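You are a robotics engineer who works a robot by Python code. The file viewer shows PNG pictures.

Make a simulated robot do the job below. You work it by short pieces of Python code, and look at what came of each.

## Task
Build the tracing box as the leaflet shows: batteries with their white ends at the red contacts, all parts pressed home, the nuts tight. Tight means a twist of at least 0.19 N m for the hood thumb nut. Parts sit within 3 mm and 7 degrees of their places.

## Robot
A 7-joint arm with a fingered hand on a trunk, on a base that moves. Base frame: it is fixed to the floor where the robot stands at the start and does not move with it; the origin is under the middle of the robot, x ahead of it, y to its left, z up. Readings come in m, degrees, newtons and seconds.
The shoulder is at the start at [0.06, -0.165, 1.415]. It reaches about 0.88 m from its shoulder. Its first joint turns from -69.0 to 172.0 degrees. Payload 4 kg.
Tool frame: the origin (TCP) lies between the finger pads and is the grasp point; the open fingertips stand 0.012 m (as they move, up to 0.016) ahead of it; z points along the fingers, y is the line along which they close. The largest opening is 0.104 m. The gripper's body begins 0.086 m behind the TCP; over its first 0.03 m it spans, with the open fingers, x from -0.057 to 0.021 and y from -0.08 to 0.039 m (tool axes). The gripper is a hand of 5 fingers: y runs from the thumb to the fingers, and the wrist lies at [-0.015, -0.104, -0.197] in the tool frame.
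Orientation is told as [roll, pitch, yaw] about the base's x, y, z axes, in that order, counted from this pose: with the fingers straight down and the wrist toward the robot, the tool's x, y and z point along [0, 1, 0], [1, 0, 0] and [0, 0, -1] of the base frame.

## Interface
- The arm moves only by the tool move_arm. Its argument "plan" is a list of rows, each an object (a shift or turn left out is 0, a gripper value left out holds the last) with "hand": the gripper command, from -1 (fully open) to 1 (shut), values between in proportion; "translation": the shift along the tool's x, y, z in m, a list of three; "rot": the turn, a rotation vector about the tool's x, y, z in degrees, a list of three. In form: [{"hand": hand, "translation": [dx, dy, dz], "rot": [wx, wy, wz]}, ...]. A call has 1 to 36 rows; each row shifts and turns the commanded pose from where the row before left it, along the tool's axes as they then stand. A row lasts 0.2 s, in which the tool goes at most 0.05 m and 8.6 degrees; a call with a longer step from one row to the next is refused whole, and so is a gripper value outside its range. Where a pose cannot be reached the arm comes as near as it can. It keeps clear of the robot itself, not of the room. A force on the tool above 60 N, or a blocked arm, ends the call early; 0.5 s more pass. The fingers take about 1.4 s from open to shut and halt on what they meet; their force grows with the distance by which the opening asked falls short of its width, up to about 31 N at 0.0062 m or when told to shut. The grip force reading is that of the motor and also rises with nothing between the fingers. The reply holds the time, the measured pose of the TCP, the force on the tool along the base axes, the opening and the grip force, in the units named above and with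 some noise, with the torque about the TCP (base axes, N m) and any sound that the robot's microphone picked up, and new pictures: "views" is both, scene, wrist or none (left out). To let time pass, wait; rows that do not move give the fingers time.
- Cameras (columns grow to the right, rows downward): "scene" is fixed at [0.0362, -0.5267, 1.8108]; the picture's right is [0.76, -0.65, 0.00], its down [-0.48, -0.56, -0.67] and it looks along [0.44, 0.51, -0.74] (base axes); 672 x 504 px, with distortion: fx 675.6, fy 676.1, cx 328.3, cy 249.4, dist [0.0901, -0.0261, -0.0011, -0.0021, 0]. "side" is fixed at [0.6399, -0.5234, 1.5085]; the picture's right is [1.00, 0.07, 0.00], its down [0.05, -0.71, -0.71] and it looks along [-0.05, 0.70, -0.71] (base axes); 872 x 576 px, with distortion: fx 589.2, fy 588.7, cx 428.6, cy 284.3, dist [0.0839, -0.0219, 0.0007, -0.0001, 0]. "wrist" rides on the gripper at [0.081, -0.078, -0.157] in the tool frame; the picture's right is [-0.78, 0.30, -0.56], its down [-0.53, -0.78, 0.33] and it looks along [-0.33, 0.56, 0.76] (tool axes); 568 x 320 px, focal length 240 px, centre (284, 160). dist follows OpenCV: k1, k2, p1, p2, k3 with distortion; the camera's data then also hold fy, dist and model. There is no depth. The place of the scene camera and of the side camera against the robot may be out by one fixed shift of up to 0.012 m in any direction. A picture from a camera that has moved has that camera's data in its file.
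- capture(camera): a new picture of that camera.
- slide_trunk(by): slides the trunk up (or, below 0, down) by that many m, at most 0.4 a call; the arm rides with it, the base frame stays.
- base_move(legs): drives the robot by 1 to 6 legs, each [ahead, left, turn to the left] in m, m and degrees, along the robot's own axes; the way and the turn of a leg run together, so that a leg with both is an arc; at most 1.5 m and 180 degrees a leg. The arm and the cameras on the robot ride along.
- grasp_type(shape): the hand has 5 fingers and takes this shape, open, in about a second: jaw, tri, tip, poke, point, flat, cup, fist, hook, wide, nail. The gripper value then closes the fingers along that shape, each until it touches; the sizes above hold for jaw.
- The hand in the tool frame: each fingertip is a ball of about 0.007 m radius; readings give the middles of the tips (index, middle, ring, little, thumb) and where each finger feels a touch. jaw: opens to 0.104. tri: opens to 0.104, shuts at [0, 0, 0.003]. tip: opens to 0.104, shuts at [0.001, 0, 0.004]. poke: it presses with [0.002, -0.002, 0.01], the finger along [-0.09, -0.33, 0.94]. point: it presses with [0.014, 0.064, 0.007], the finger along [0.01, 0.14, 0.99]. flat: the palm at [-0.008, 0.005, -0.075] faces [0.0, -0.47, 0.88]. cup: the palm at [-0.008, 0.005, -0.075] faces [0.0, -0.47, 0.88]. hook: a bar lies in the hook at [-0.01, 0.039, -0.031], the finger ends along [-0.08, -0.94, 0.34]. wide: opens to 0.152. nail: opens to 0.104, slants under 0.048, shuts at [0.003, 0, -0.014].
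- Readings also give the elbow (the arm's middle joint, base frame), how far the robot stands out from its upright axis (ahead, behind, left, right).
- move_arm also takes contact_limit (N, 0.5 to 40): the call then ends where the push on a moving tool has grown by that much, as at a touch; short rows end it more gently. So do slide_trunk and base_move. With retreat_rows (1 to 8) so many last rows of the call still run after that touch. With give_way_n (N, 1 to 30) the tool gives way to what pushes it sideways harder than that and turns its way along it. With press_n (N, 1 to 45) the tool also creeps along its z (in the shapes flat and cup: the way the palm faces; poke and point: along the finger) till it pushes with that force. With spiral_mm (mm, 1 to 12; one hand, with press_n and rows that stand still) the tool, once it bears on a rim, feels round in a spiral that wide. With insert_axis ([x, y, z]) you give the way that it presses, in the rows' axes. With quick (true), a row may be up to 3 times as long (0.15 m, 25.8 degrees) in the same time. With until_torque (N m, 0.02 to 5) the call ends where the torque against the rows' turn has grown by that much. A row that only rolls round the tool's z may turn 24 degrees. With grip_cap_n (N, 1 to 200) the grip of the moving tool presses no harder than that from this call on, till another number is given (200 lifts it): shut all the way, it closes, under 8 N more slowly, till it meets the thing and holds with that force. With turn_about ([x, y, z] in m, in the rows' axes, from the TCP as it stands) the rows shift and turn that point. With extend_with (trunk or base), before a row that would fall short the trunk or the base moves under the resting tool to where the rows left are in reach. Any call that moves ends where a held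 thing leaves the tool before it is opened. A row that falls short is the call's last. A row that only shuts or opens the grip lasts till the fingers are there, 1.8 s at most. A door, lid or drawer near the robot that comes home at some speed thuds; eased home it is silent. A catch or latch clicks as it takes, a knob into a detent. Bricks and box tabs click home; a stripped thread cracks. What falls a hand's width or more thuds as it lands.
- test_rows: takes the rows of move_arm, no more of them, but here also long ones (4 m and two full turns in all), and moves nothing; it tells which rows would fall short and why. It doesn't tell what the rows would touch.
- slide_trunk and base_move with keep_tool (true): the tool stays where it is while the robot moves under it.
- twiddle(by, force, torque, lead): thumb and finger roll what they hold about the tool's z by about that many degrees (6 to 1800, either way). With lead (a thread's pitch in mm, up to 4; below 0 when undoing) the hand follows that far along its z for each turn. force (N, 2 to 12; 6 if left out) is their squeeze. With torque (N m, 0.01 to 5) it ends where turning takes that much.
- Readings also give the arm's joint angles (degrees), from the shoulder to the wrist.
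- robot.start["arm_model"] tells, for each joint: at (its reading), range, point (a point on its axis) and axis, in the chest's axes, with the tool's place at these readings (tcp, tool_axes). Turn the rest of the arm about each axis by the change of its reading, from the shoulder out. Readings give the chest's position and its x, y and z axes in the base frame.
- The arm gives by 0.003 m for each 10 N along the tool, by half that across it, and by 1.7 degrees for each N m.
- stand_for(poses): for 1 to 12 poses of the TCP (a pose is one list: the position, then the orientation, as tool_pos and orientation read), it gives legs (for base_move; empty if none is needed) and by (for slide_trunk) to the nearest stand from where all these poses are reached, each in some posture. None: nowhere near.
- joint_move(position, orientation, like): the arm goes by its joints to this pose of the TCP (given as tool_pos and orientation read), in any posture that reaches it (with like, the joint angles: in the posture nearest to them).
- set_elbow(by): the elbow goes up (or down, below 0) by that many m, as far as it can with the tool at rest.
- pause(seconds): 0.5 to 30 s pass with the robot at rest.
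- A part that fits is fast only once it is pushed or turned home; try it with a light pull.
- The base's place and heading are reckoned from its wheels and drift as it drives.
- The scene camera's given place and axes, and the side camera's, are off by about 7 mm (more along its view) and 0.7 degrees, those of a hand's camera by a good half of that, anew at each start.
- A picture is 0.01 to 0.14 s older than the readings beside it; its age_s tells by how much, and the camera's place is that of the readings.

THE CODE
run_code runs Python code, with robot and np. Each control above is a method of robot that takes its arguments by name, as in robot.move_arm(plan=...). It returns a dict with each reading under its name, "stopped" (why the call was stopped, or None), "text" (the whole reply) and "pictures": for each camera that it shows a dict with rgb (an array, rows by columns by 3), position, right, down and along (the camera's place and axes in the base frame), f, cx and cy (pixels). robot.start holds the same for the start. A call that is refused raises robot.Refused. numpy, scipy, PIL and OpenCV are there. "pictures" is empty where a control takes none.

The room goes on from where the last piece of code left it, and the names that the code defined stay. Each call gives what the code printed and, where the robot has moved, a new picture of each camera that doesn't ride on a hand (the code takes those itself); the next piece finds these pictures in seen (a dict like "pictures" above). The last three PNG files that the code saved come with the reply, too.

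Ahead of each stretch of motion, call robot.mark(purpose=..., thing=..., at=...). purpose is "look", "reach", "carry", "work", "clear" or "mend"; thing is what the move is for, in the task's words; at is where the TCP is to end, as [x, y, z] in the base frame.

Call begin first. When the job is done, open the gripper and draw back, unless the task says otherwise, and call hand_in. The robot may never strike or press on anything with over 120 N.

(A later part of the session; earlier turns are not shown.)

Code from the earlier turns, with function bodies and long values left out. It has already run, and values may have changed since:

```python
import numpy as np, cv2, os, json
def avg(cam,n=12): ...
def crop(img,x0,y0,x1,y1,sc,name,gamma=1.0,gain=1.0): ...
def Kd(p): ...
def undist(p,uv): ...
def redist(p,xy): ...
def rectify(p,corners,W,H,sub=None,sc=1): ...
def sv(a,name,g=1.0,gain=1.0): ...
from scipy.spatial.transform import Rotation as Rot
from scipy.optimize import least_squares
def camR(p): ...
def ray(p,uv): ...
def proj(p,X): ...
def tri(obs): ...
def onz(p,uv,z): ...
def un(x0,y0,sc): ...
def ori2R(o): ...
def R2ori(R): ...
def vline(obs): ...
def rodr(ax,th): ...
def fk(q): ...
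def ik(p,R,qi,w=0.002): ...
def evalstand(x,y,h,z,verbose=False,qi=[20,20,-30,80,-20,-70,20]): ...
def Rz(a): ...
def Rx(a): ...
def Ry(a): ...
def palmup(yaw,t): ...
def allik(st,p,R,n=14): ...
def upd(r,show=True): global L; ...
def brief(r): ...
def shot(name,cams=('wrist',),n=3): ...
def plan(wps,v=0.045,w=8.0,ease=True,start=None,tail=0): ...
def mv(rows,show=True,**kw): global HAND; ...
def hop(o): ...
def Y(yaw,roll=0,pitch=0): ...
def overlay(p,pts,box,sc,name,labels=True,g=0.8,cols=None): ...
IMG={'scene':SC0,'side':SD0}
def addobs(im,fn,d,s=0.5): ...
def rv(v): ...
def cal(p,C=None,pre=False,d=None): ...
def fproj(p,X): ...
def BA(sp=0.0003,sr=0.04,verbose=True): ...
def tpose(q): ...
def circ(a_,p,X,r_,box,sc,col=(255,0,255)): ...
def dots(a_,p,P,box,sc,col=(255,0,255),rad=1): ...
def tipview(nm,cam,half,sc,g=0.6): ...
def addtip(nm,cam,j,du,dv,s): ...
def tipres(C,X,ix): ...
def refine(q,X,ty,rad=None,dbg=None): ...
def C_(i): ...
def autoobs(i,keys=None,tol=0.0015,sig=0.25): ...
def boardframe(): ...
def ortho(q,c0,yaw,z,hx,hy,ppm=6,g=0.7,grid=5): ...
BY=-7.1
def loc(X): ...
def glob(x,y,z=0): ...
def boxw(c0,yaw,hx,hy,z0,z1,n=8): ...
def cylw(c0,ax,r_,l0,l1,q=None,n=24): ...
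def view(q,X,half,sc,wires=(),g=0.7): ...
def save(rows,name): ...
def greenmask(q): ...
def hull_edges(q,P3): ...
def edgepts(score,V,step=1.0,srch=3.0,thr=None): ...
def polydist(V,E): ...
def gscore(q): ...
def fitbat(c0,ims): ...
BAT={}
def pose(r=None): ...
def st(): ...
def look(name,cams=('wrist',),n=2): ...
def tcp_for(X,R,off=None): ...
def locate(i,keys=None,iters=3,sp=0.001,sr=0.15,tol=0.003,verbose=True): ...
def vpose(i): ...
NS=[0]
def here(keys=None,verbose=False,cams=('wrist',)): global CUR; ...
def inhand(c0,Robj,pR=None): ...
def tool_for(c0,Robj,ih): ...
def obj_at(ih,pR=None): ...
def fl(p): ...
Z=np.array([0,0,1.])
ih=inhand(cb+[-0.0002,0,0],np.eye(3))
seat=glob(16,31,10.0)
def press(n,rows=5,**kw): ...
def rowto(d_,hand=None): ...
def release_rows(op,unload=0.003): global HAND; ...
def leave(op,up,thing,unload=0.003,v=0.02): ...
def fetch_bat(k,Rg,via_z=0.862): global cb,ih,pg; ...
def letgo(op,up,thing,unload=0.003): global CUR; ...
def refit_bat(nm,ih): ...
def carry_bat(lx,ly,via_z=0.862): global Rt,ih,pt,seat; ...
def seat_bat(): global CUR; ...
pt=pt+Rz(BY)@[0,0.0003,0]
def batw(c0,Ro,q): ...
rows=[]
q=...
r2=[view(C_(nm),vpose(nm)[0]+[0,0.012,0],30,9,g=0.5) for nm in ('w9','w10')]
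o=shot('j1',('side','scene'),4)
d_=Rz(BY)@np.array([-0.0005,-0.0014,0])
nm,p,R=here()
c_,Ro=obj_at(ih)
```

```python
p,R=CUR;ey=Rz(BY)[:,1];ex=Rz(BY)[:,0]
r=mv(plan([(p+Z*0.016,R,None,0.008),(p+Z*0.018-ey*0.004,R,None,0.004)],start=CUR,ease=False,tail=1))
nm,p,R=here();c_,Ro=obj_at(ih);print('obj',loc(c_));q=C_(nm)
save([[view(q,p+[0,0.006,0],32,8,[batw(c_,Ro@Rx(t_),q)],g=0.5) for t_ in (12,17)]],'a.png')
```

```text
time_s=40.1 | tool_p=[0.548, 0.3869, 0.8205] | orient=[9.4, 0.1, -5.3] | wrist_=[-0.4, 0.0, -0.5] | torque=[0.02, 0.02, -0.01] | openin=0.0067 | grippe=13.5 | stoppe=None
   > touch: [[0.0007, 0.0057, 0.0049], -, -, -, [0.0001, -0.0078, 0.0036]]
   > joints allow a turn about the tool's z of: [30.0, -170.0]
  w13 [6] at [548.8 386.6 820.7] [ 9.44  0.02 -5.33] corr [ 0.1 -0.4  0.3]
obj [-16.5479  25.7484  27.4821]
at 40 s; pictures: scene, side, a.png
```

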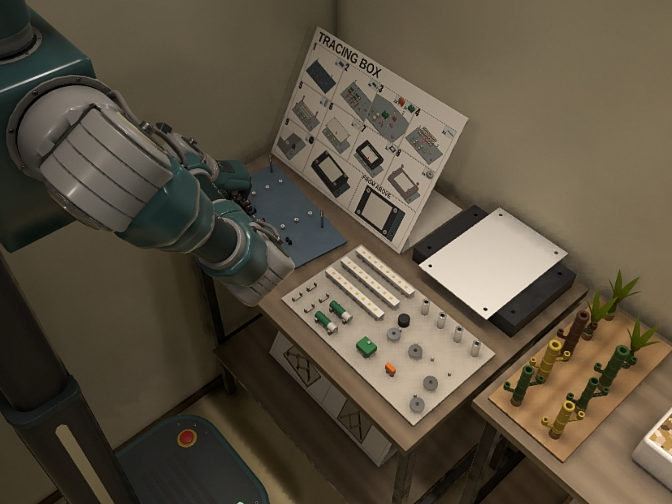

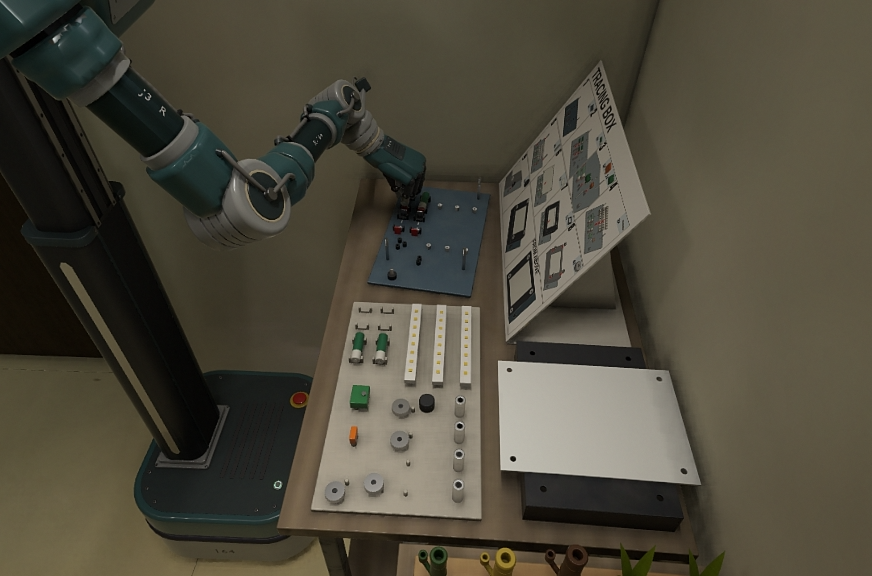

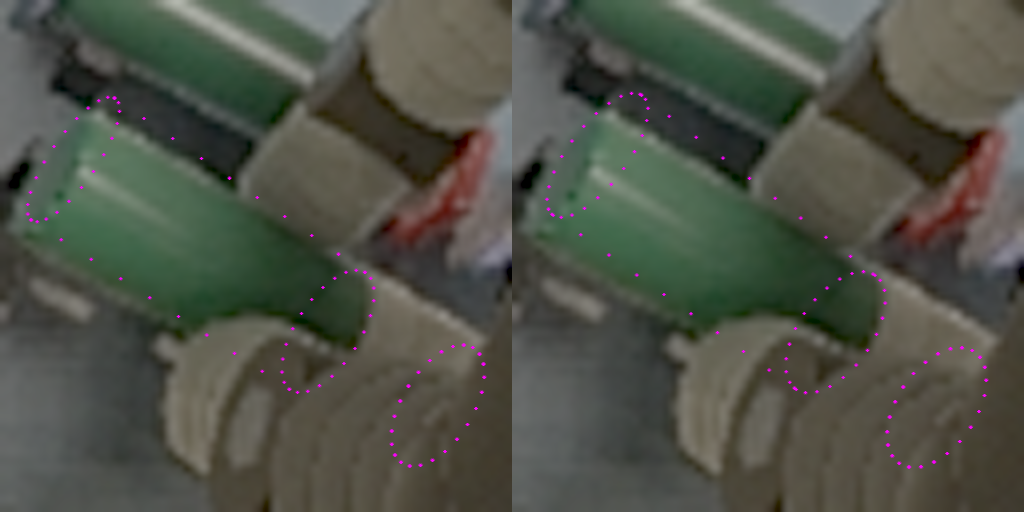

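```python
def gs2(q): A=q['rgb'];return 300*(A[...,1]-A[...,0]*0.75-A[...,2]*0.25)/(A.sum(2)/3+20)
def fit_held(nm,ih,tilt=None,verbose=True):
    q=C_(nm);c_,Ro=obj_at(ih,vpose(nm));x=np.zeros(4)
    if tilt is not None: x[3]=tilt/1000
    po=lambda x:(c_+Ro@[x[0],x[1],0],Ro@Rz(x[2]*1000)@Rx(x[3]*1000 if tilt is None else tilt))
    mdl=lambda x:cylw(po(x)[0],po(x)[1][:,1],0.00705,0.025-0.0333,0.025,n=36)
    sc_=gs2(IMG[nm])
    for it in range(4):
        E=edgepts(sc_,hull_edges(q,mdl(x)),srch=3,thr=35)
        r_=least_squares(lambda x:np.r_[polydist(hull_edges(q,mdl(x)),E),x[2]*100,x[3]*30],x,x_scale=0.001,loss='cauchy',f_scale=0.3);x=r_.x
    if verbose: print('  fit',nm,x*1000,len(E),round(r_.cost/len(E),4))
    return po(x),E
rows=[]
for nm in ('w1','w3','w9','w13'):
    ih_=ih if nm in('w9','w13') else inhand(BAT['FL'][:3],np.eye(3),vpose('w1'))
    (c_,Ro),E=fit_held(nm,ih_);print(loc(c_),Rot.from_matrix(Rz(BY).T@Ro).as_euler('xyz',degrees=True))
    p=vpose(nm)[0];q=C_(nm);a_=view(q,p+[0,0.006,0],32,8,[batw(c_,Ro,q)],g=0.5);u,v=np.round(fproj(q,p+[0,0.006,0])[0]).astype(int)
    for e_ in E: cv2.circle(a_,(int((e_[0]-u+32.5)*8),int((e_[1]-v+32.5)*8)),1,(255,255,0),-1)
    rows.append(a_)
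save([rows[:2],rows[2:]],'a.png')
```

```text
fit w1 [  1.0674  -1.2606  -5.2696 -17.0768] 111 0.0476
[  14.5987 -273.474    11.5787] [-17.0768   0.       1.8304]
  fit w3 [-1.0904 -0.4153 -2.5672 -4.4351] 92 0.0433
[16.0024 30.2624 27.7298] [-4.4946 -0.1627 -2.4047]
  fit w9 [-0.4797  0.0348 -2.381  -6.9149] 92 0.0342
[-18.1707  32.9209  31.2569] [-6.6838  0.1184 -2.9982]
  fit w13 [-1.0885 -0.7026 -5.8286 -5.7194] 90 0.0442
[-17.6384  25.0489  27.484 ] [-5.8984 -0.0367 -5.9926]
at 40 s; pictures: a.png
```

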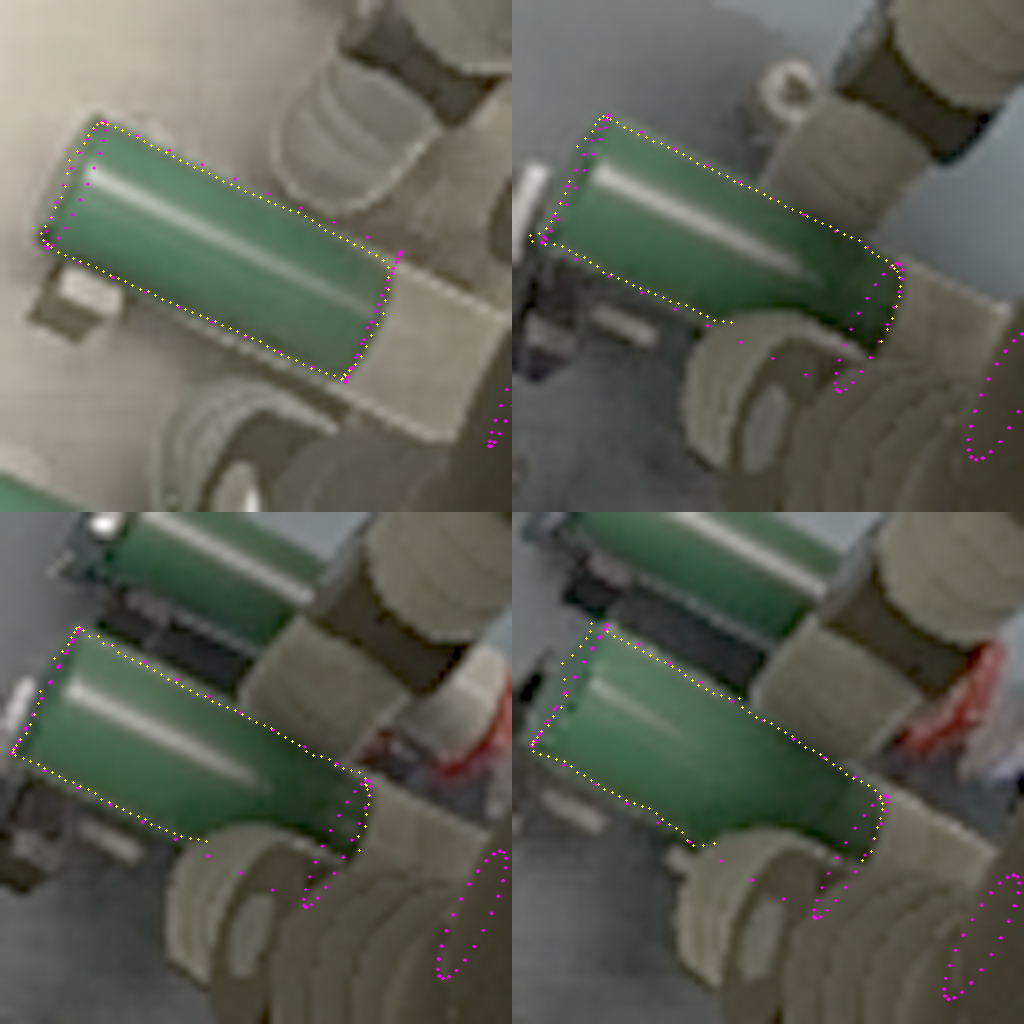

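```python
GL=0.0323
def batw(c0,Ro,q): return np.vstack([cylw(c0,Ro[:,1],0.00705,0.025-GL,0.025,q),cylw(c0,Ro[:,1],0.00705,-0.023,-0.023)])
def fit_b(nm,c_,Ro,tilt=0,verbose=True):
    q=C_(nm);x=np.zeros(3)
    po=lambda x:(c_+Ro@[x[0],x[1],0],Ro@Rz(x[2]*1000)@Rx(tilt))
    mdl=lambda x:cylw(po(x)[0],po(x)[1][:,1],0.0069,0.025-GL,0.025,n=36)
    sc_=gs2(IMG[nm])
    for it in range(4):
        E=edgepts(sc_,hull_edges(q,mdl(x)),srch=3,thr=35)
        r_=least_squares(lambda x:np.r_[polydist(hull_edges(q,mdl(x)),E),x[2]*100],x,x_scale=0.001,loss='cauchy',f_scale=0.3);x=r_.x
    c2,R2=po(x)
    if verbose: print('  fit',nm,np.round(loc(c2),2),'yaw',round(Rot.from_matrix(Rz(BY).T@R2).as_euler('xyz',degrees=True)[2],2),len(E),round(r_.cost/len(E),4))
    return c2,R2
for nm in ('w6','w9','w10','w12','w13'): fit_b(nm,glob(16,29.8,10),Rz(BY))
print('tray',fit_b('w1',BAT['FL'][:3],np.eye(3))[0]*1000,fit_b('w7',BAT['NL'][:3],np.eye(3))[0]*1000)
ih1=inhand(BAT['FL'][:3],np.eye(3),vpose('w2'))
fit_b('w3',*obj_at(ih1,vpose('w3')));fit_b('w9',*obj_at(ih,vpose('w9')))
for t_ in (0,4,8): c2,R2=fit_b('w13',*obj_at(ih,vpose('w13')),tilt=t_)
c2,R2=fit_b('w13',*obj_at(ih,vpose('w13')),tilt=4);q=C_('w13')
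save([[view(q,CUR[0]+[0.005,0.006,0],48,10,[batw(c2,R2,q),batw(*fit_b('w13',glob(16,29.8,10),Rz(BY)),q)],g=0.5)]],'a.png')
```

```text
fit w6 [15.5  29.18 10.  ] yaw -1.22 86 0.0354
  fit w9 [15.75 29.5  10.  ] yaw 0.23 63 0.04
  fit w10 [15.83 29.92 10.  ] yaw -0.32 66 0.0348
  fit w12 [16.12 29.82 10.  ] yaw 0.59 67 0.0393
  fit w13 [15.71 30.02 10.  ] yaw -0.26 78 0.0437
  fit w1 [  14.32 -273.37   11.58] yaw 8.66 113 0.0439
  fit w7 [ -22.34 -277.83   11.69] yaw 6.56 97 0.0385
tray [541.6136  88.5684 799.9451] [504.6788  88.6683 800.0583]
  fit w3 [16.28 29.95 27.66] yaw 0.05 91 0.0388
  fit w9 [-18.03  32.37  31.25] yaw 0.44 90 0.0292
  fit w13 [-17.48  24.6   27.49] yaw -2.68 92 0.0387
  fit w13 [-17.41  24.9   27.48] yaw -0.7 92 0.0384
  fit w13 [-17.44  24.97  27.48] yaw 0.78 90 0.0381
  fit w13 [-17.41  24.9   27.48] yaw -0.7 92 0.0384
  fit w13 [15.71 30.02 10.  ] yaw -0.26 78 0.0437
at 40 s; pictures: a.png
```

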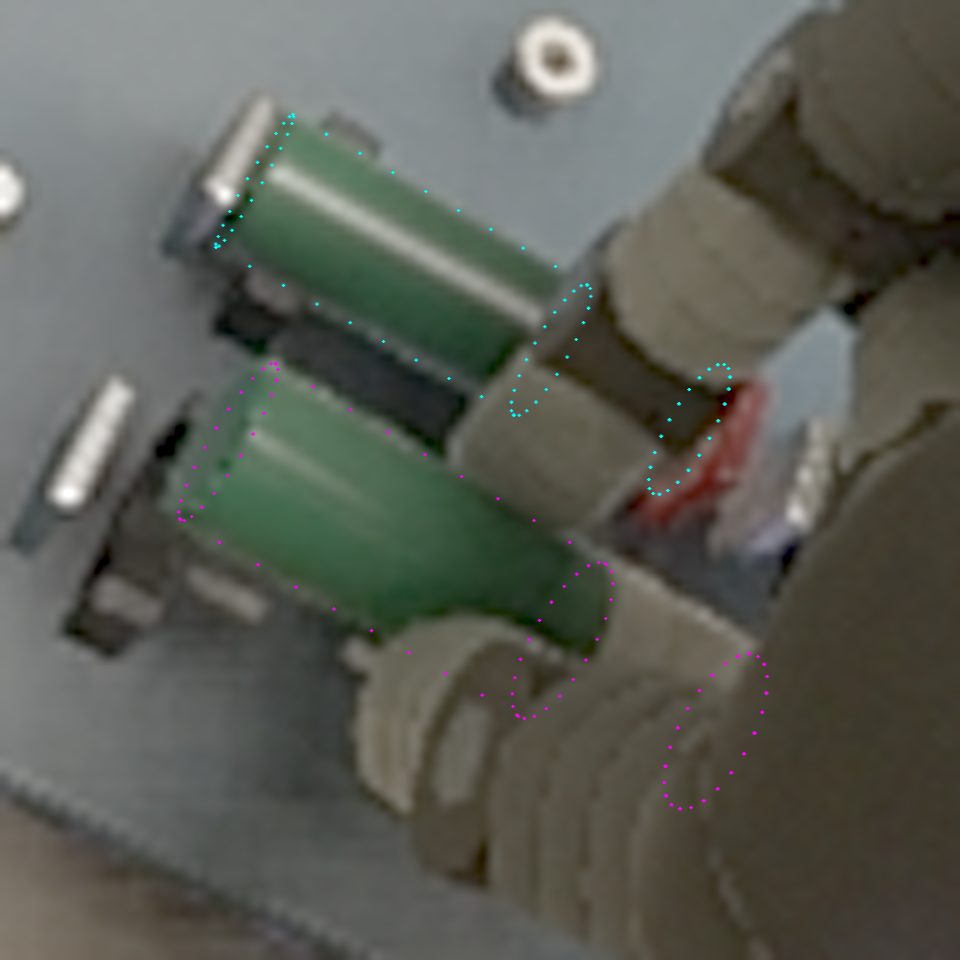

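```python
ih=inhand(c2,R2@Rx(-4))
seat=glob(-16.2,29.3,10);pt,Rt=tool_for(seat,Rz(BY),ih);Rt=CUR[1];pt=seat-Rt@ih[0]
robot.mark(purpose='work',thing='battery',at=fl(pt))
r=mv(plan([(pt+Z*0.0165,Rt,None,0.003)],start=CUR,ease=False,tail=1))
nm,p,R=here();c_,Ro=fit_b(nm,*obj_at(ih),tilt=4)
d_=seat-c_;print(d_*1000)
r=mv(plan([(p+[d_[0],d_[1],-0.001],R,None,0.003),(p+d_+Z*0.004,R,None,0.003)],start=CUR,ease=False),contact_limit=4)
nm,p,R=here();c_,Ro=fit_b(nm,*obj_at(ih),tilt=2);q=C_(nm)
save([[view(q,CUR[0]+[0.005,0.006,0],48,10,[batw(c_,Ro,q),batw(seat,Rz(BY),q)],g=0.5)]],'a.png')
```

```text
time_s=41.3 | tool_p=[0.5506, 0.3898, 0.8206] | orient=[9.4, 0.1, -5.3] | wrist_=[0.2, 0.0, 0.3] | torque=[0.02, 0.0, -0.03] | openin=0.0067 | grippe=14.0 | stoppe=None
   > touch: [[0.0007, 0.0056, 0.0051], -, -, -, [0.0, -0.008, 0.0039]]
   > joints allow a turn about the tool's z of: [30.0, -170.0]
  w14 [5] at [551.1 390.2 820.4] [ 9.45  0.07 -5.29] corr [-0.3  0.4 -0.1]
  fit w14 [-15.56  28.67  27.2 ] yaw -0.75 91 0.0413
[ -0.553    0.7078 -17.2021]
time_s=43.1 | tool_p=[0.549, 0.3922, 0.8099] | orient=[9.4, 0.1, -5.3] | wrist_=[-0.5, -0.6, -0.5] | torque=[0.0, 0.02, 0.0] | openin=0.0067 | grippe=14.5 | stoppe=stopped in row 5: the force on the tool changed by as much as was asked; the commanded pose now lies on the row's line, as far along as the tool got
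   > touch: [[0.0012, 0.0059, 0.0047], -, -, -, [-0.0002, -0.0082, 0.0046]]
   > joints allow a turn about the tool's z of: [20.0, -170.0]
   > stopped in row 5: the force on the tool changed by as much as was asked; the commanded pose now lies on the row's line, as far along as the tool got
  w15 [5] at [549.8 391.3 809.9] [ 9.39  0.08 -5.32] corr [ 0.1 -0.5  0.1]
  fit w15 [-17.28  29.37  16.7 ] yaw -2.6 91 0.0331
at 43 s; pictures: scene, side, a.png
```

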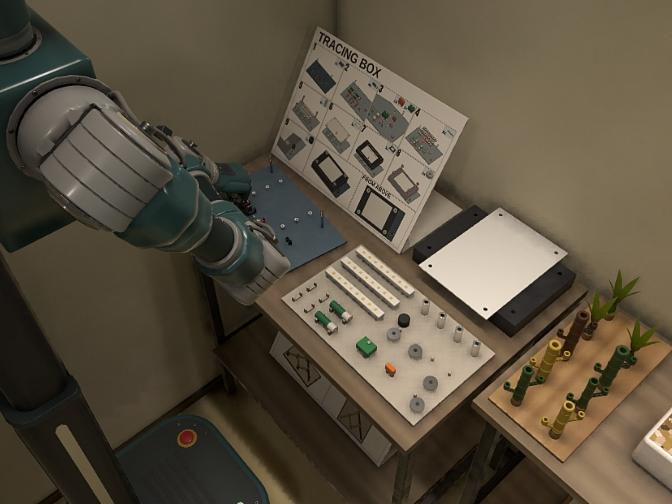

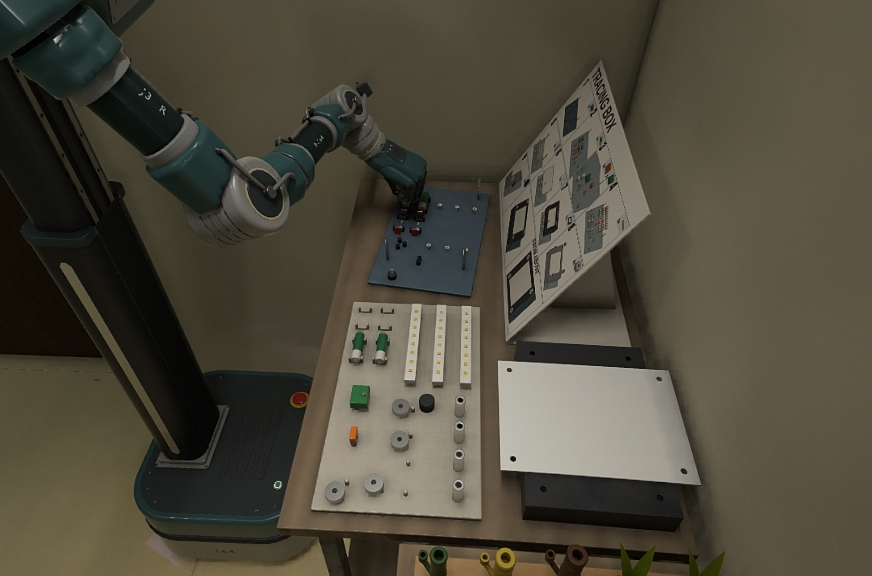

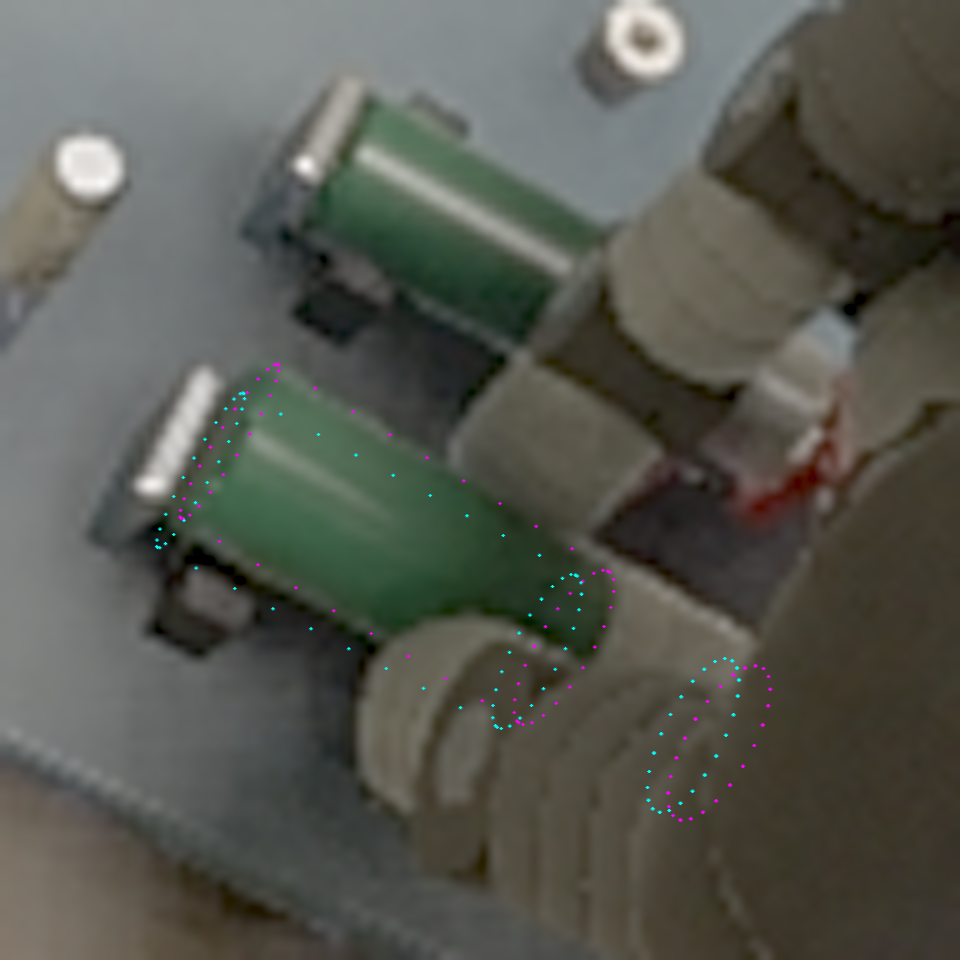

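```python
p,R=CUR
r=mv([rowto(ex*0.0008-ey*0.0002)]+[{'hand':1.0}]*6,press_n=12,insert_axis=fl(R.T@[0,0,-1.]))
nm,p,R=here();c_,Ro=fit_b(nm,*obj_at(ih));q=C_(nm)
save([[view(q,CUR[0]+[0.005,0.006,0],48,10,[batw(seat,Rz(BY),q)],g=0.5)]],'a.png')
```

```text
time_s=44.6 | tool_p=[0.5497, 0.391, 0.8038] | orient=[9.6, 0.0, -5.3] | wrist_=[-1.4, -1.4, 9.0] | torque=[-0.03, -0.01, -0.03] | openin=0.0066 | grippe=14.0 | stoppe=None
   > mean force: [-2.49, -0.87, 8.36]
   > touch: [[0.0003, 0.0063, 0.0059], -, -, -, [0.0011, -0.0086, 0.0038]]
   > joints allow a turn about the tool's z of: [20.0, -160.0]
   > heard: snap
  w16 [4] at [549.6 391.6 804.5] [ 9.64 -0.02 -5.26] corr [-0.2  0.2 -0.1]
  fit w16 [-17.07  29.65  11.23] yaw -0.68 92 0.0266
at 45 s; pictures: scene, side, a.png
```

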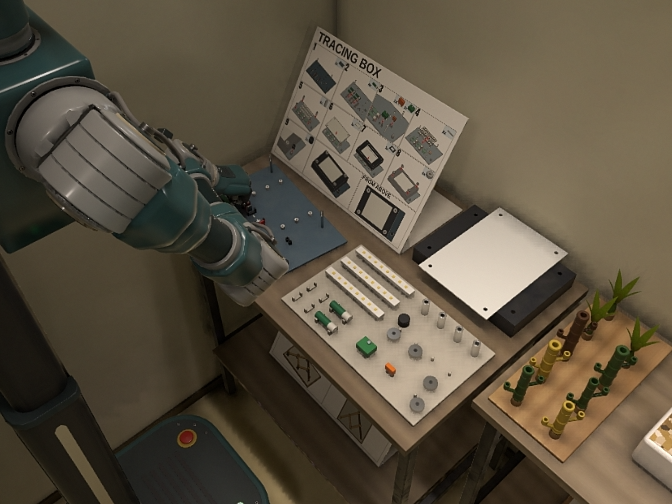

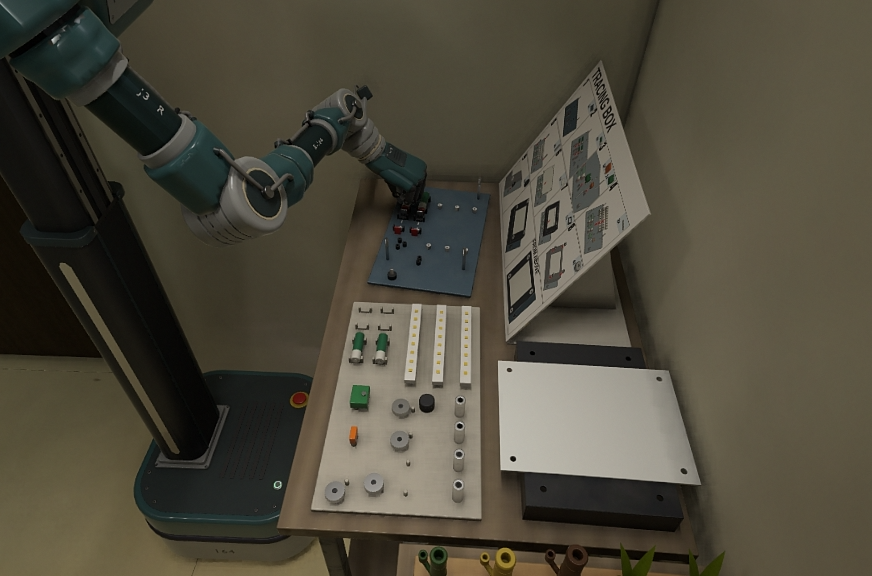

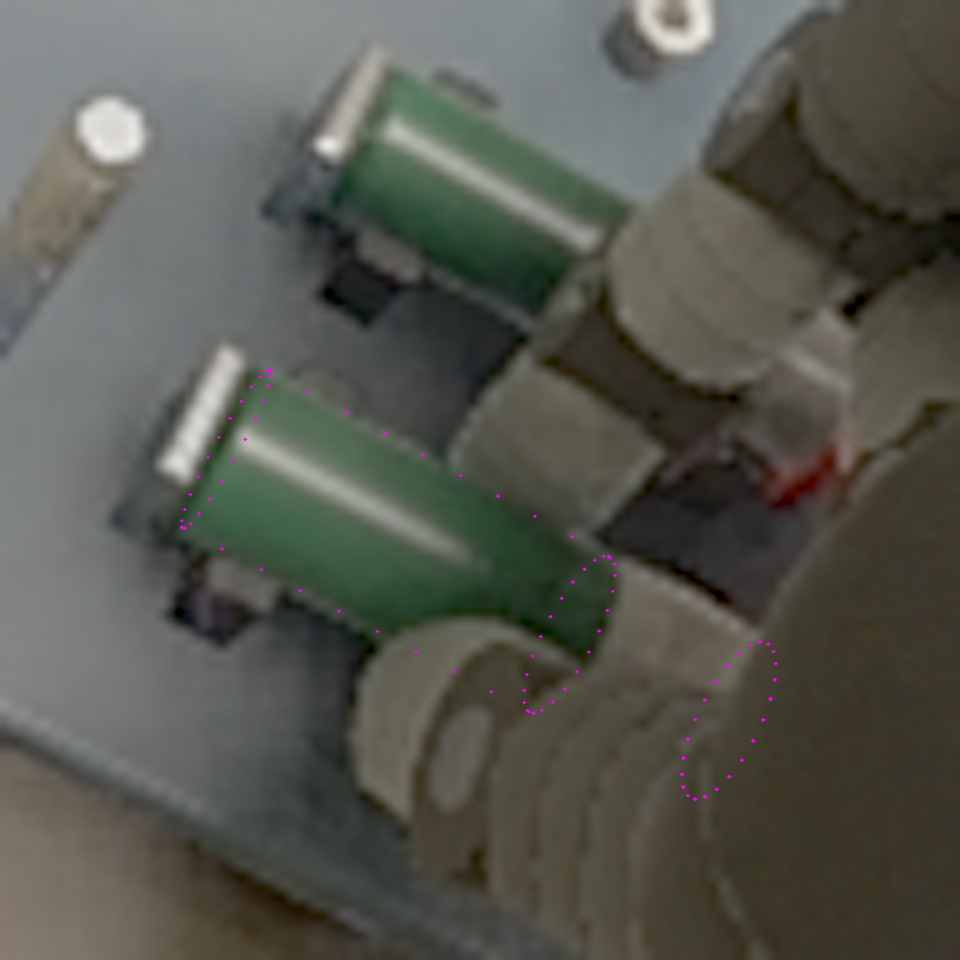

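```python
CMD=None;CLOG=[]
_mv0=mv
def mv(rows,show=True,**kw):
    global CMD
    r=_mv0(rows,show,**kw)
    if CMD is not None:
        p,R=CMD
        for x in rows: p=p+R@np.array(x.get('translation',[0,0,0]),float);R=R@Rot.from_rotvec(np.radians(x.get('rot',[0,0,0]))).as_matrix()
        CMD=(p,R)
        if r['stopped'] or 'press_n' in kw: CMD=None
    return r
_here0=here
def here(keys=None,verbose=False,cams=('wrist',)):
    global CMD
    nm,p,R=_here0(keys,verbose,cams)
    if CMD is None: CMD=(p,R);print('    cmd reset')
    else:
        e_=(p-CMD[0])*1000,np.degrees(Rot.from_matrix(R@CMD[1].T).as_rotvec());CLOG.append((nm,p,e_));print('    act-cmd',np.round(e_[0],1),np.round(e_[1],2))
    return nm,p,R
def carry_bat(lx,ly,via_z=0.862):
    global seat,pt,Rt,ih
    seat=glob(lx-0.1,ly-1.6,10.0);ih=inhand(*fit_b(f'w{NS[0]}',*obj_at(ih)));ih=(ih[0],CUR[1].T);pt,Rt=tool_for(seat,Rz(BY),ih)
    robot.mark(purpose='carry',thing='battery',at=fl(pt));p,R=CUR
    mv(plan([(p+Z*0.015,R,None,0.012),(np.r_[p[0],p[1]+0.02,via_z],R,None,0.03),(np.r_[pt[0],pt[1]-0.03,via_z],Rt,None,0.045),(pt+Z*0.04,Rt,None,0.025),(pt+Z*0.019,Rt,None,0.012)],start=CUR,tail=1))
    nm,p,R=here();c_,Ro=fit_b(nm,*obj_at(ih));ih=(inhand(c_,Ro)[0],ih[1]);q=C_(nm)
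    save([[view(q,p,45,10,[batw(c_,Ro,q),batw(seat,Rz(BY),q)],g=0.6)]],'a.png')
CMD=None
nm,p,R=letgo(0.021,0.025,'battery')
fit_b(nm,seat,Rz(BY));fit_b(nm,glob(16,29.8,10),Rz(BY))
save([[view(C_(nm),seat,45,10,g=0.6)]],'b.png')
if fetch_bat('FR',Y(0,10),0.866): carry_bat(16,-31)
```

```text
time_s=46.7 | tool_p=[0.5517, 0.3905, 0.8269] | orient=[9.3, 0.1, -5.4] | wrist_=[-0.1, 0.3, -0.5] | torque=[-0.01, 0.01, -0.01] | openin=0.0241 | grippe=0.0 | stoppe=None
   > joints allow a turn about the tool's z of: [30.0, -170.0]
  w17 [5] at [552.  390.6 826.6] [ 9.4   0.08 -5.37] corr [ 0.3 -0.7 -0.3]
    cmd reset
  fit w17 [-16.5   29.51  10.  ] yaw -1.23 85 0.0186
  fit w17 [16.73 29.56 10.  ] yaw 1.3 75 0.0443
time_s=50.4 | tool_p=[0.5392, 0.0225, 0.8242] | orient=[10.0, 0.0, 0.0] | wrist_=[0.6, -0.3, 0.0] | torque=[-0.01, -0.01, -0.01] | openin=0.0234 | grippe=0.1 | stoppe=None
   > joints allow a turn about the tool's z of: [130.0, -320.0]
  w18 [29] at [539.7  22.9 823.2] [ 9.98 -0.14  0.05] corr [-0.3 -0.   0.1]
    act-cmd [-1.   0.1 -0.4] [-0.02 -0.14  0.05]
time_s=51.8 | tool_p=[0.5398, 0.0233, 0.8041] | orient=[10.0, 0.0, 0.1] | wrist_=[0.6, 0.1, 0.1] | torque=[0.0, -0.03, 0.02] | openin=0.0234 | grippe=0.1 | stoppe=None
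   > joints allow a turn about the tool's z of: [130.0, -320.0]
time_s=53.3 | tool_p=[0.5409, 0.0229, 0.8046] | orient=[9.9, 0.0, 0.0] | wrist_=[0.6, 0.7, -0.1] | torque=[-0.01, -0.03, -0.02] | openin=0.0111 | grippe=14.5 | stoppe=None
   > mean force: [0.26, -0.08, 0.21]
   > touch: [[0.0017, 0.007, 0.0052], -, -, -, [0.0, -0.0065, 0.003]]
   > joints allow a turn about the tool's z of: [130.0, -320.0]
  w19 [26] at [540.7  22.8 804.4] [ 9.96 -0.18  0.  ] corr [-0.4  0.1 -0.4]
    act-cmd [-1.   0.2  0.5] [-0.06 -0.32  0.05]
[0.1326 0.0213 4.5162]
  fit w19 [  20.7  -338.87   11.63] yaw 6.23 91 0.0357
time_s=56.3 | tool_p=[0.5727, 0.3276, 0.8215] | orient=[10.1, 0.4, -7.1] | wrist_=[0.0, 0.5, 0.1] | torque=[0.0, 0.01, -0.01] | openin=0.0108 | grippe=14.2 | stoppe=None
   > touch: [[0.0012, 0.0062, 0.004], -, -, -, [-0.0001, -0.0076, 0.0028]]
   > joints allow a turn about the tool's z of: [60.0, -210.0]
  w20 [9] at [573.4 327.5 821.5] [10.    0.34 -7.18] corr [ 0.8 -0.7 -0.3]
    act-cmd [-1.7  0.5  0.1] [ 0.04  0.19 -0.03]
  fit w20 [ 15.36 -32.36  28.75] yaw -0.13 88 0.043
at 56 s; pictures: scene, side, b.png, a.png
```

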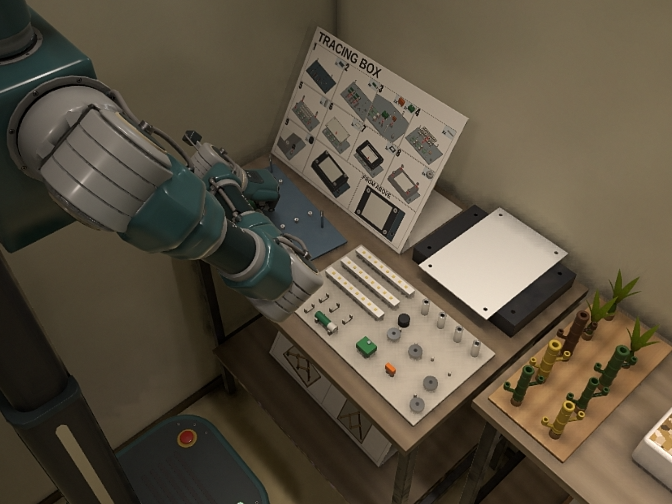

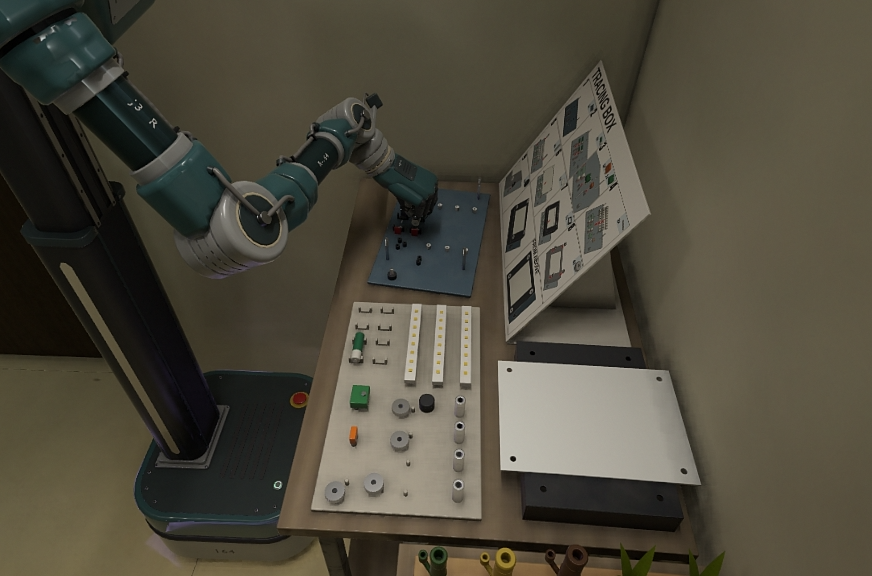

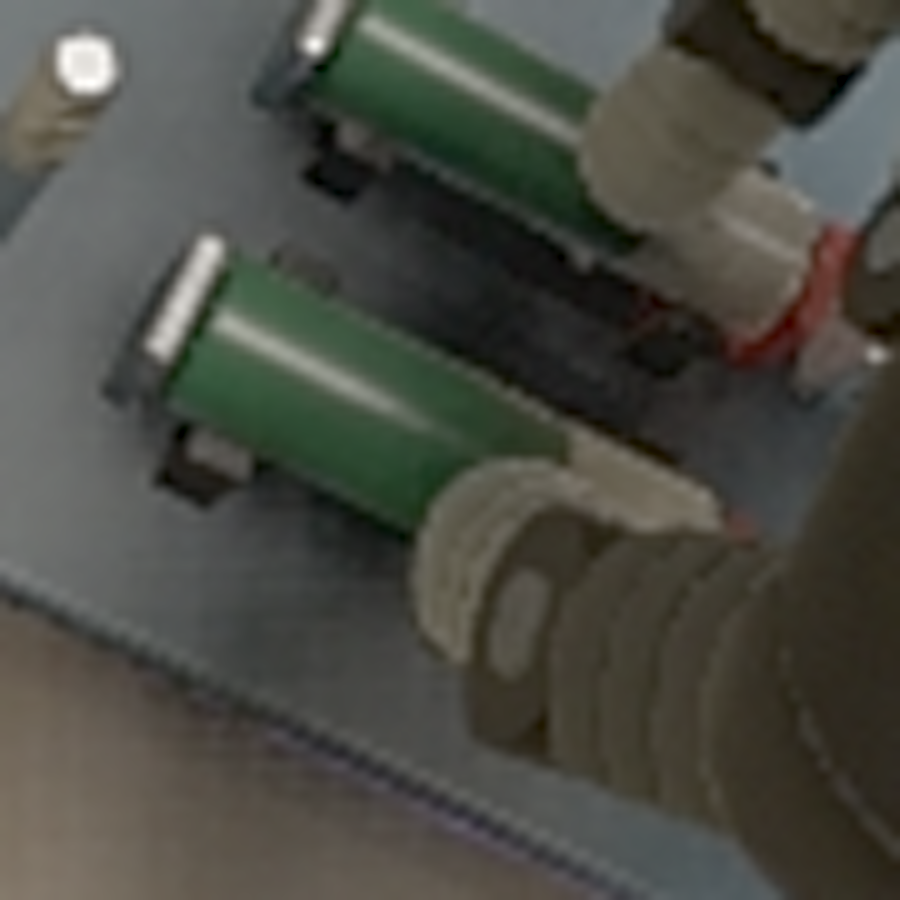

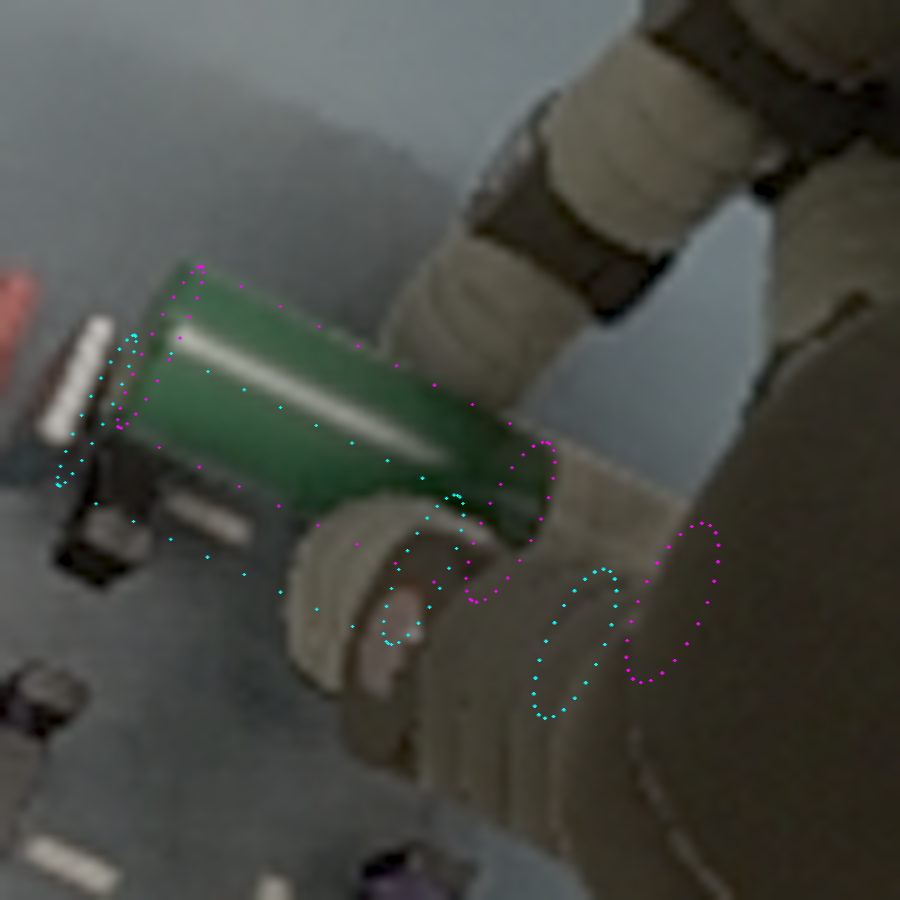

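```python
def seat_bat():
    p,R=CUR;c_,_=obj_at(ih);d_=seat-c_
    robot.mark(purpose='work',thing='battery',at=fl(p+d_))
    r=mv(plan([(p+[d_[0],d_[1],-0.002],R,None,0.003),(p+d_+Z*0.0055,R,None,0.004)],start=CUR,ease=False),contact_limit=4)
    nm,p,R=here();c_,Ro=fit_b(nm,*obj_at(ih));e_=loc(c_)-loc(seat);yw=Rot.from_matrix(Rz(BY).T@Ro).as_euler('xyz',degrees=True)[2];print('err',e_)
    ok=False
    if abs(e_[0])<1.5 and abs(e_[1])<1.3 and e_[2]<7.0 and abs(yw)<3.5:
        r=press(12,6);nm,p,R=here();c_,Ro=fit_b(nm,*obj_at(ih));ok='snap' in r['text']
    q=C_(nm);save([[view(q,p,45,10,[batw(seat,Rz(BY),q)],g=0.6)]],'a.png');return ok
print(seat_bat())
```

```text
time_s=58.1 | tool_p=[0.5741, 0.327, 0.8101] | orient=[10.1, 0.4, -7.1] | wrist_=[-0.5, 0.7, 1.6] | torque=[0.0, 0.01, 0.01] | openin=0.0107 | grippe=13.8 | stoppe=stopped in row 4: the force on the tool changed by as much as was asked; the commanded pose now lies on the row's line, as far along as the tool got
   > touch: [[0.0014, 0.0081, 0.0043], -, -, -, [0.0005, -0.0067, 0.003]]
   > joints allow a turn about the tool's z of: [50.0, -210.0]
   > stopped in row 4: the force on the tool changed by as much as was asked; the commanded pose now lies on the row's line, as far along as the tool got
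  w21 [9] at [573.9 326.9 809.5] [10.01  0.38 -7.19] corr [-0.1 -0.  -0.7]
    cmd reset
  fit w21 [ 15.6  -32.9   16.69] yaw -2.47 89 0.0448
err [-0.3048 -0.3029  6.689 ]
time_s=59.6 | tool_p=[0.573, 0.3282, 0.8037] | orient=[10.2, 0.3, -7.1] | wrist_=[-4.0, -0.4, 10.7] | torque=[-0.01, 0.01, -0.01] | openin=0.0107 | grippe=14.0 | stoppe=None
   > mean force: [-2.71, -0.34, 6.77]
   > touch: [[0.0005, 0.0056, 0.0042], -, -, -, [0.0001, -0.0077, 0.0026]]
   > joints allow a turn about the tool's z of: [50.0, -200.0]
   > heard: snap
  w22 [9] at [574.1 327.  803.5] [10.2   0.29 -7.14] corr [ 0.4 -0.6 -0.3]
    cmd reset
  fit w22 [ 15.76 -32.81  10.71] yaw -0.3 90 0.0353
True
at 60 s; pictures: scene, side, a.png
```

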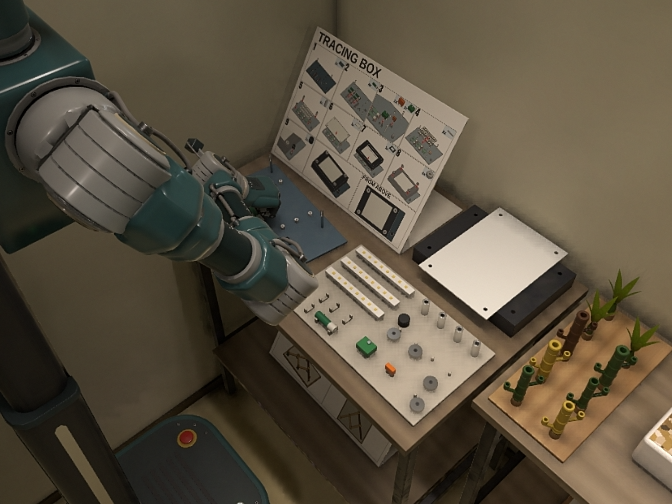

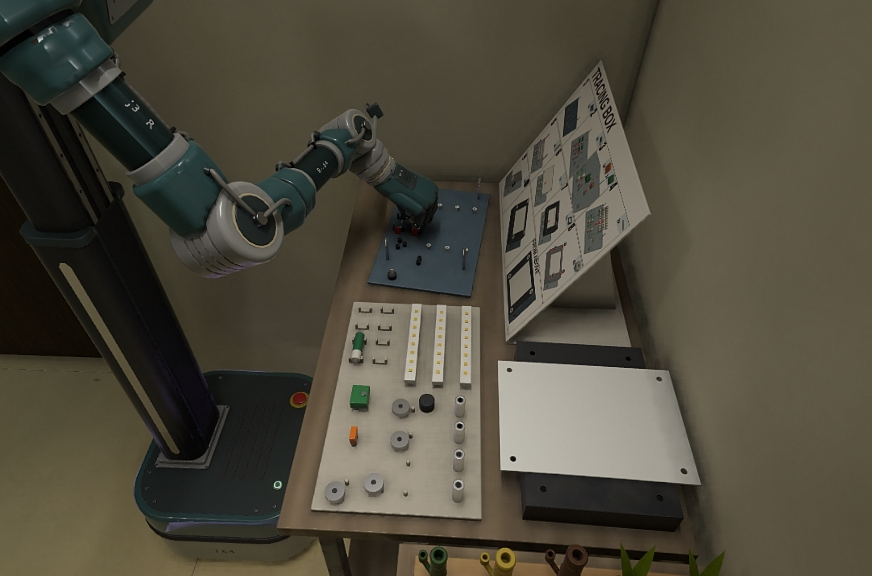

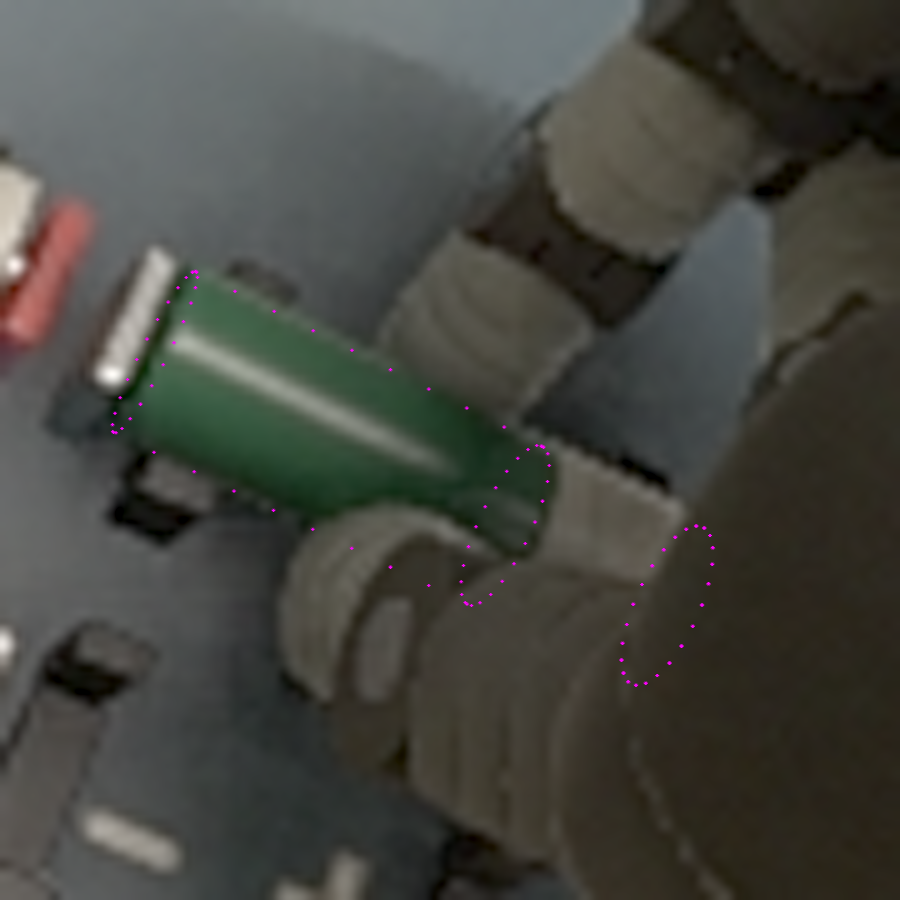

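```python
CMD=None
nm,p,R=letgo(0.021,0.025,'battery')
fit_b(nm,seat,Rz(BY))
if fetch_bat('NR',Y(0,10),0.866):
    carry_bat(-16,-31,0.868)
    os.replace('a.png','b.png')
    print(seat_bat())
```

```text
time_s=61.6 | tool_p=[0.5742, 0.3271, 0.8255] | orient=[9.9, 0.4, -7.2] | wrist_=[-0.7, -0.1, -0.7] | torque=[0.0, 0.01, -0.03] | openin=0.021 | grippe=0.0 | stoppe=None
   > joints allow a turn about the tool's z of: [50.0, -210.0]
  w23 [10] at [574.7 327.5 826.3] [ 9.93  0.38 -7.21] corr [ 0.5  0.4 -0.1]
    cmd reset
  fit w23 [ 15.85 -32.99  10.  ] yaw -1.28 85 0.0279
time_s=64.5 | tool_p=[0.5045, 0.0217, 0.8219] | orient=[10.3, -0.3, -0.2] | wrist_=[1.0, 0.3, 0.5] | torque=[0.01, -0.02, 0.0] | openin=0.022 | grippe=0.1 | stoppe=None
   > joints allow a turn about the tool's z of: [120.0, -320.0]
  w24 [30] at [504.6  22.7 822.8] [10.33 -0.34 -0.13] corr [-0.3  0.9  0.1]
    act-cmd [-0.3 -0.2 -0.8] [ 0.33 -0.34 -0.13]
time_s=65.9 | tool_p=[0.5059, 0.0222, 0.8034] | orient=[10.1, 0.2, 0.4] | wrist_=[-0.8, 0.0, 0.3] | torque=[0.02, -0.02, -0.01] | openin=0.022 | grippe=0.1 | stoppe=None
   > joints allow a turn about the tool's z of: [130.0, -320.0]
time_s=67.4 | tool_p=[0.5042, 0.0222, 0.8037] | orient=[10.0, 0.1, 0.4] | wrist_=[-3.0, 0.0, 0.3] | torque=[-0.03, 0.0, 0.0] | openin=0.0105 | grippe=14.0 | stoppe=None
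   > mean force: [-0.77, -0.13, 0.17]
   > touch: [[0.0004, 0.0082, 0.0039], -, -, -, [-0.0003, -0.0066, 0.0035]]
   > joints allow a turn about the tool's z of: [130.0, -320.0]
  w25 [30] at [504.7  22.7 803.4] [10.11  0.05  0.31] corr [ 0.2  0.  -0.1]
    act-cmd [-0.3 -0.4 -1. ] [ 0.44 -0.29  0.18]
[0.6106 0.1352 3.5506]
  fit w25 [ -14.04 -343.4    11.63] yaw 6.96 93 0.0396
time_s=70.8 | tool_p=[0.5425, 0.3315, 0.8204] | orient=[9.6, -0.2, -6.7] | wrist_=[0.1, -0.2, -0.9] | torque=[0.0, -0.03, -0.01] | openin=0.0087 | grippe=14.2 | stoppe=None
   > touch: [[-0.0002, 0.009, 0.0041], -, -, -, [0.0, -0.0059, 0.0041]]
   > joints allow a turn about the tool's z of: [50.0, -210.0]
  w26 [10] at [542.9 330.8 819.8] [ 9.68 -0.19 -6.74] corr [ 0.3 -0.2 -0.4]
    act-cmd [ 0.5 -1.   0.6] [-0.02 -0.48  0.23]
  fit w26 [-13.74 -32.52  28.02] yaw -0.48 89 0.0325
time_s=71.9 | tool_p=[0.539, 0.3322, 0.8089] | orient=[9.8, -0.3, -6.7] | wrist_=[-0.1, -0.4, 2.4] | torque=[0.01, -0.02, 0.0] | openin=0.0081 | grippe=13.6 | stoppe=None
   > touch: [[0.0009, 0.0076, 0.0037], -, -, -, [0.0001, -0.0059, 0.0036]]
   > joints allow a turn about the tool's z of: [50.0, -210.0]
  w27 [9] at [539.9 331.1 809.1] [ 9.83 -0.29 -6.69] corr [ 0.4 -1.   0.2]
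    act-cmd [-0.1 -0.9  2.5] [ 0.12 -0.6   0.28]
  fit w27 [-16.85 -32.35  17.39] yaw -2.43 91 0.0342
err [-0.746   0.2507  7.3913]
False
at 72 s; pictures: scene, side, b.png, a.png
```

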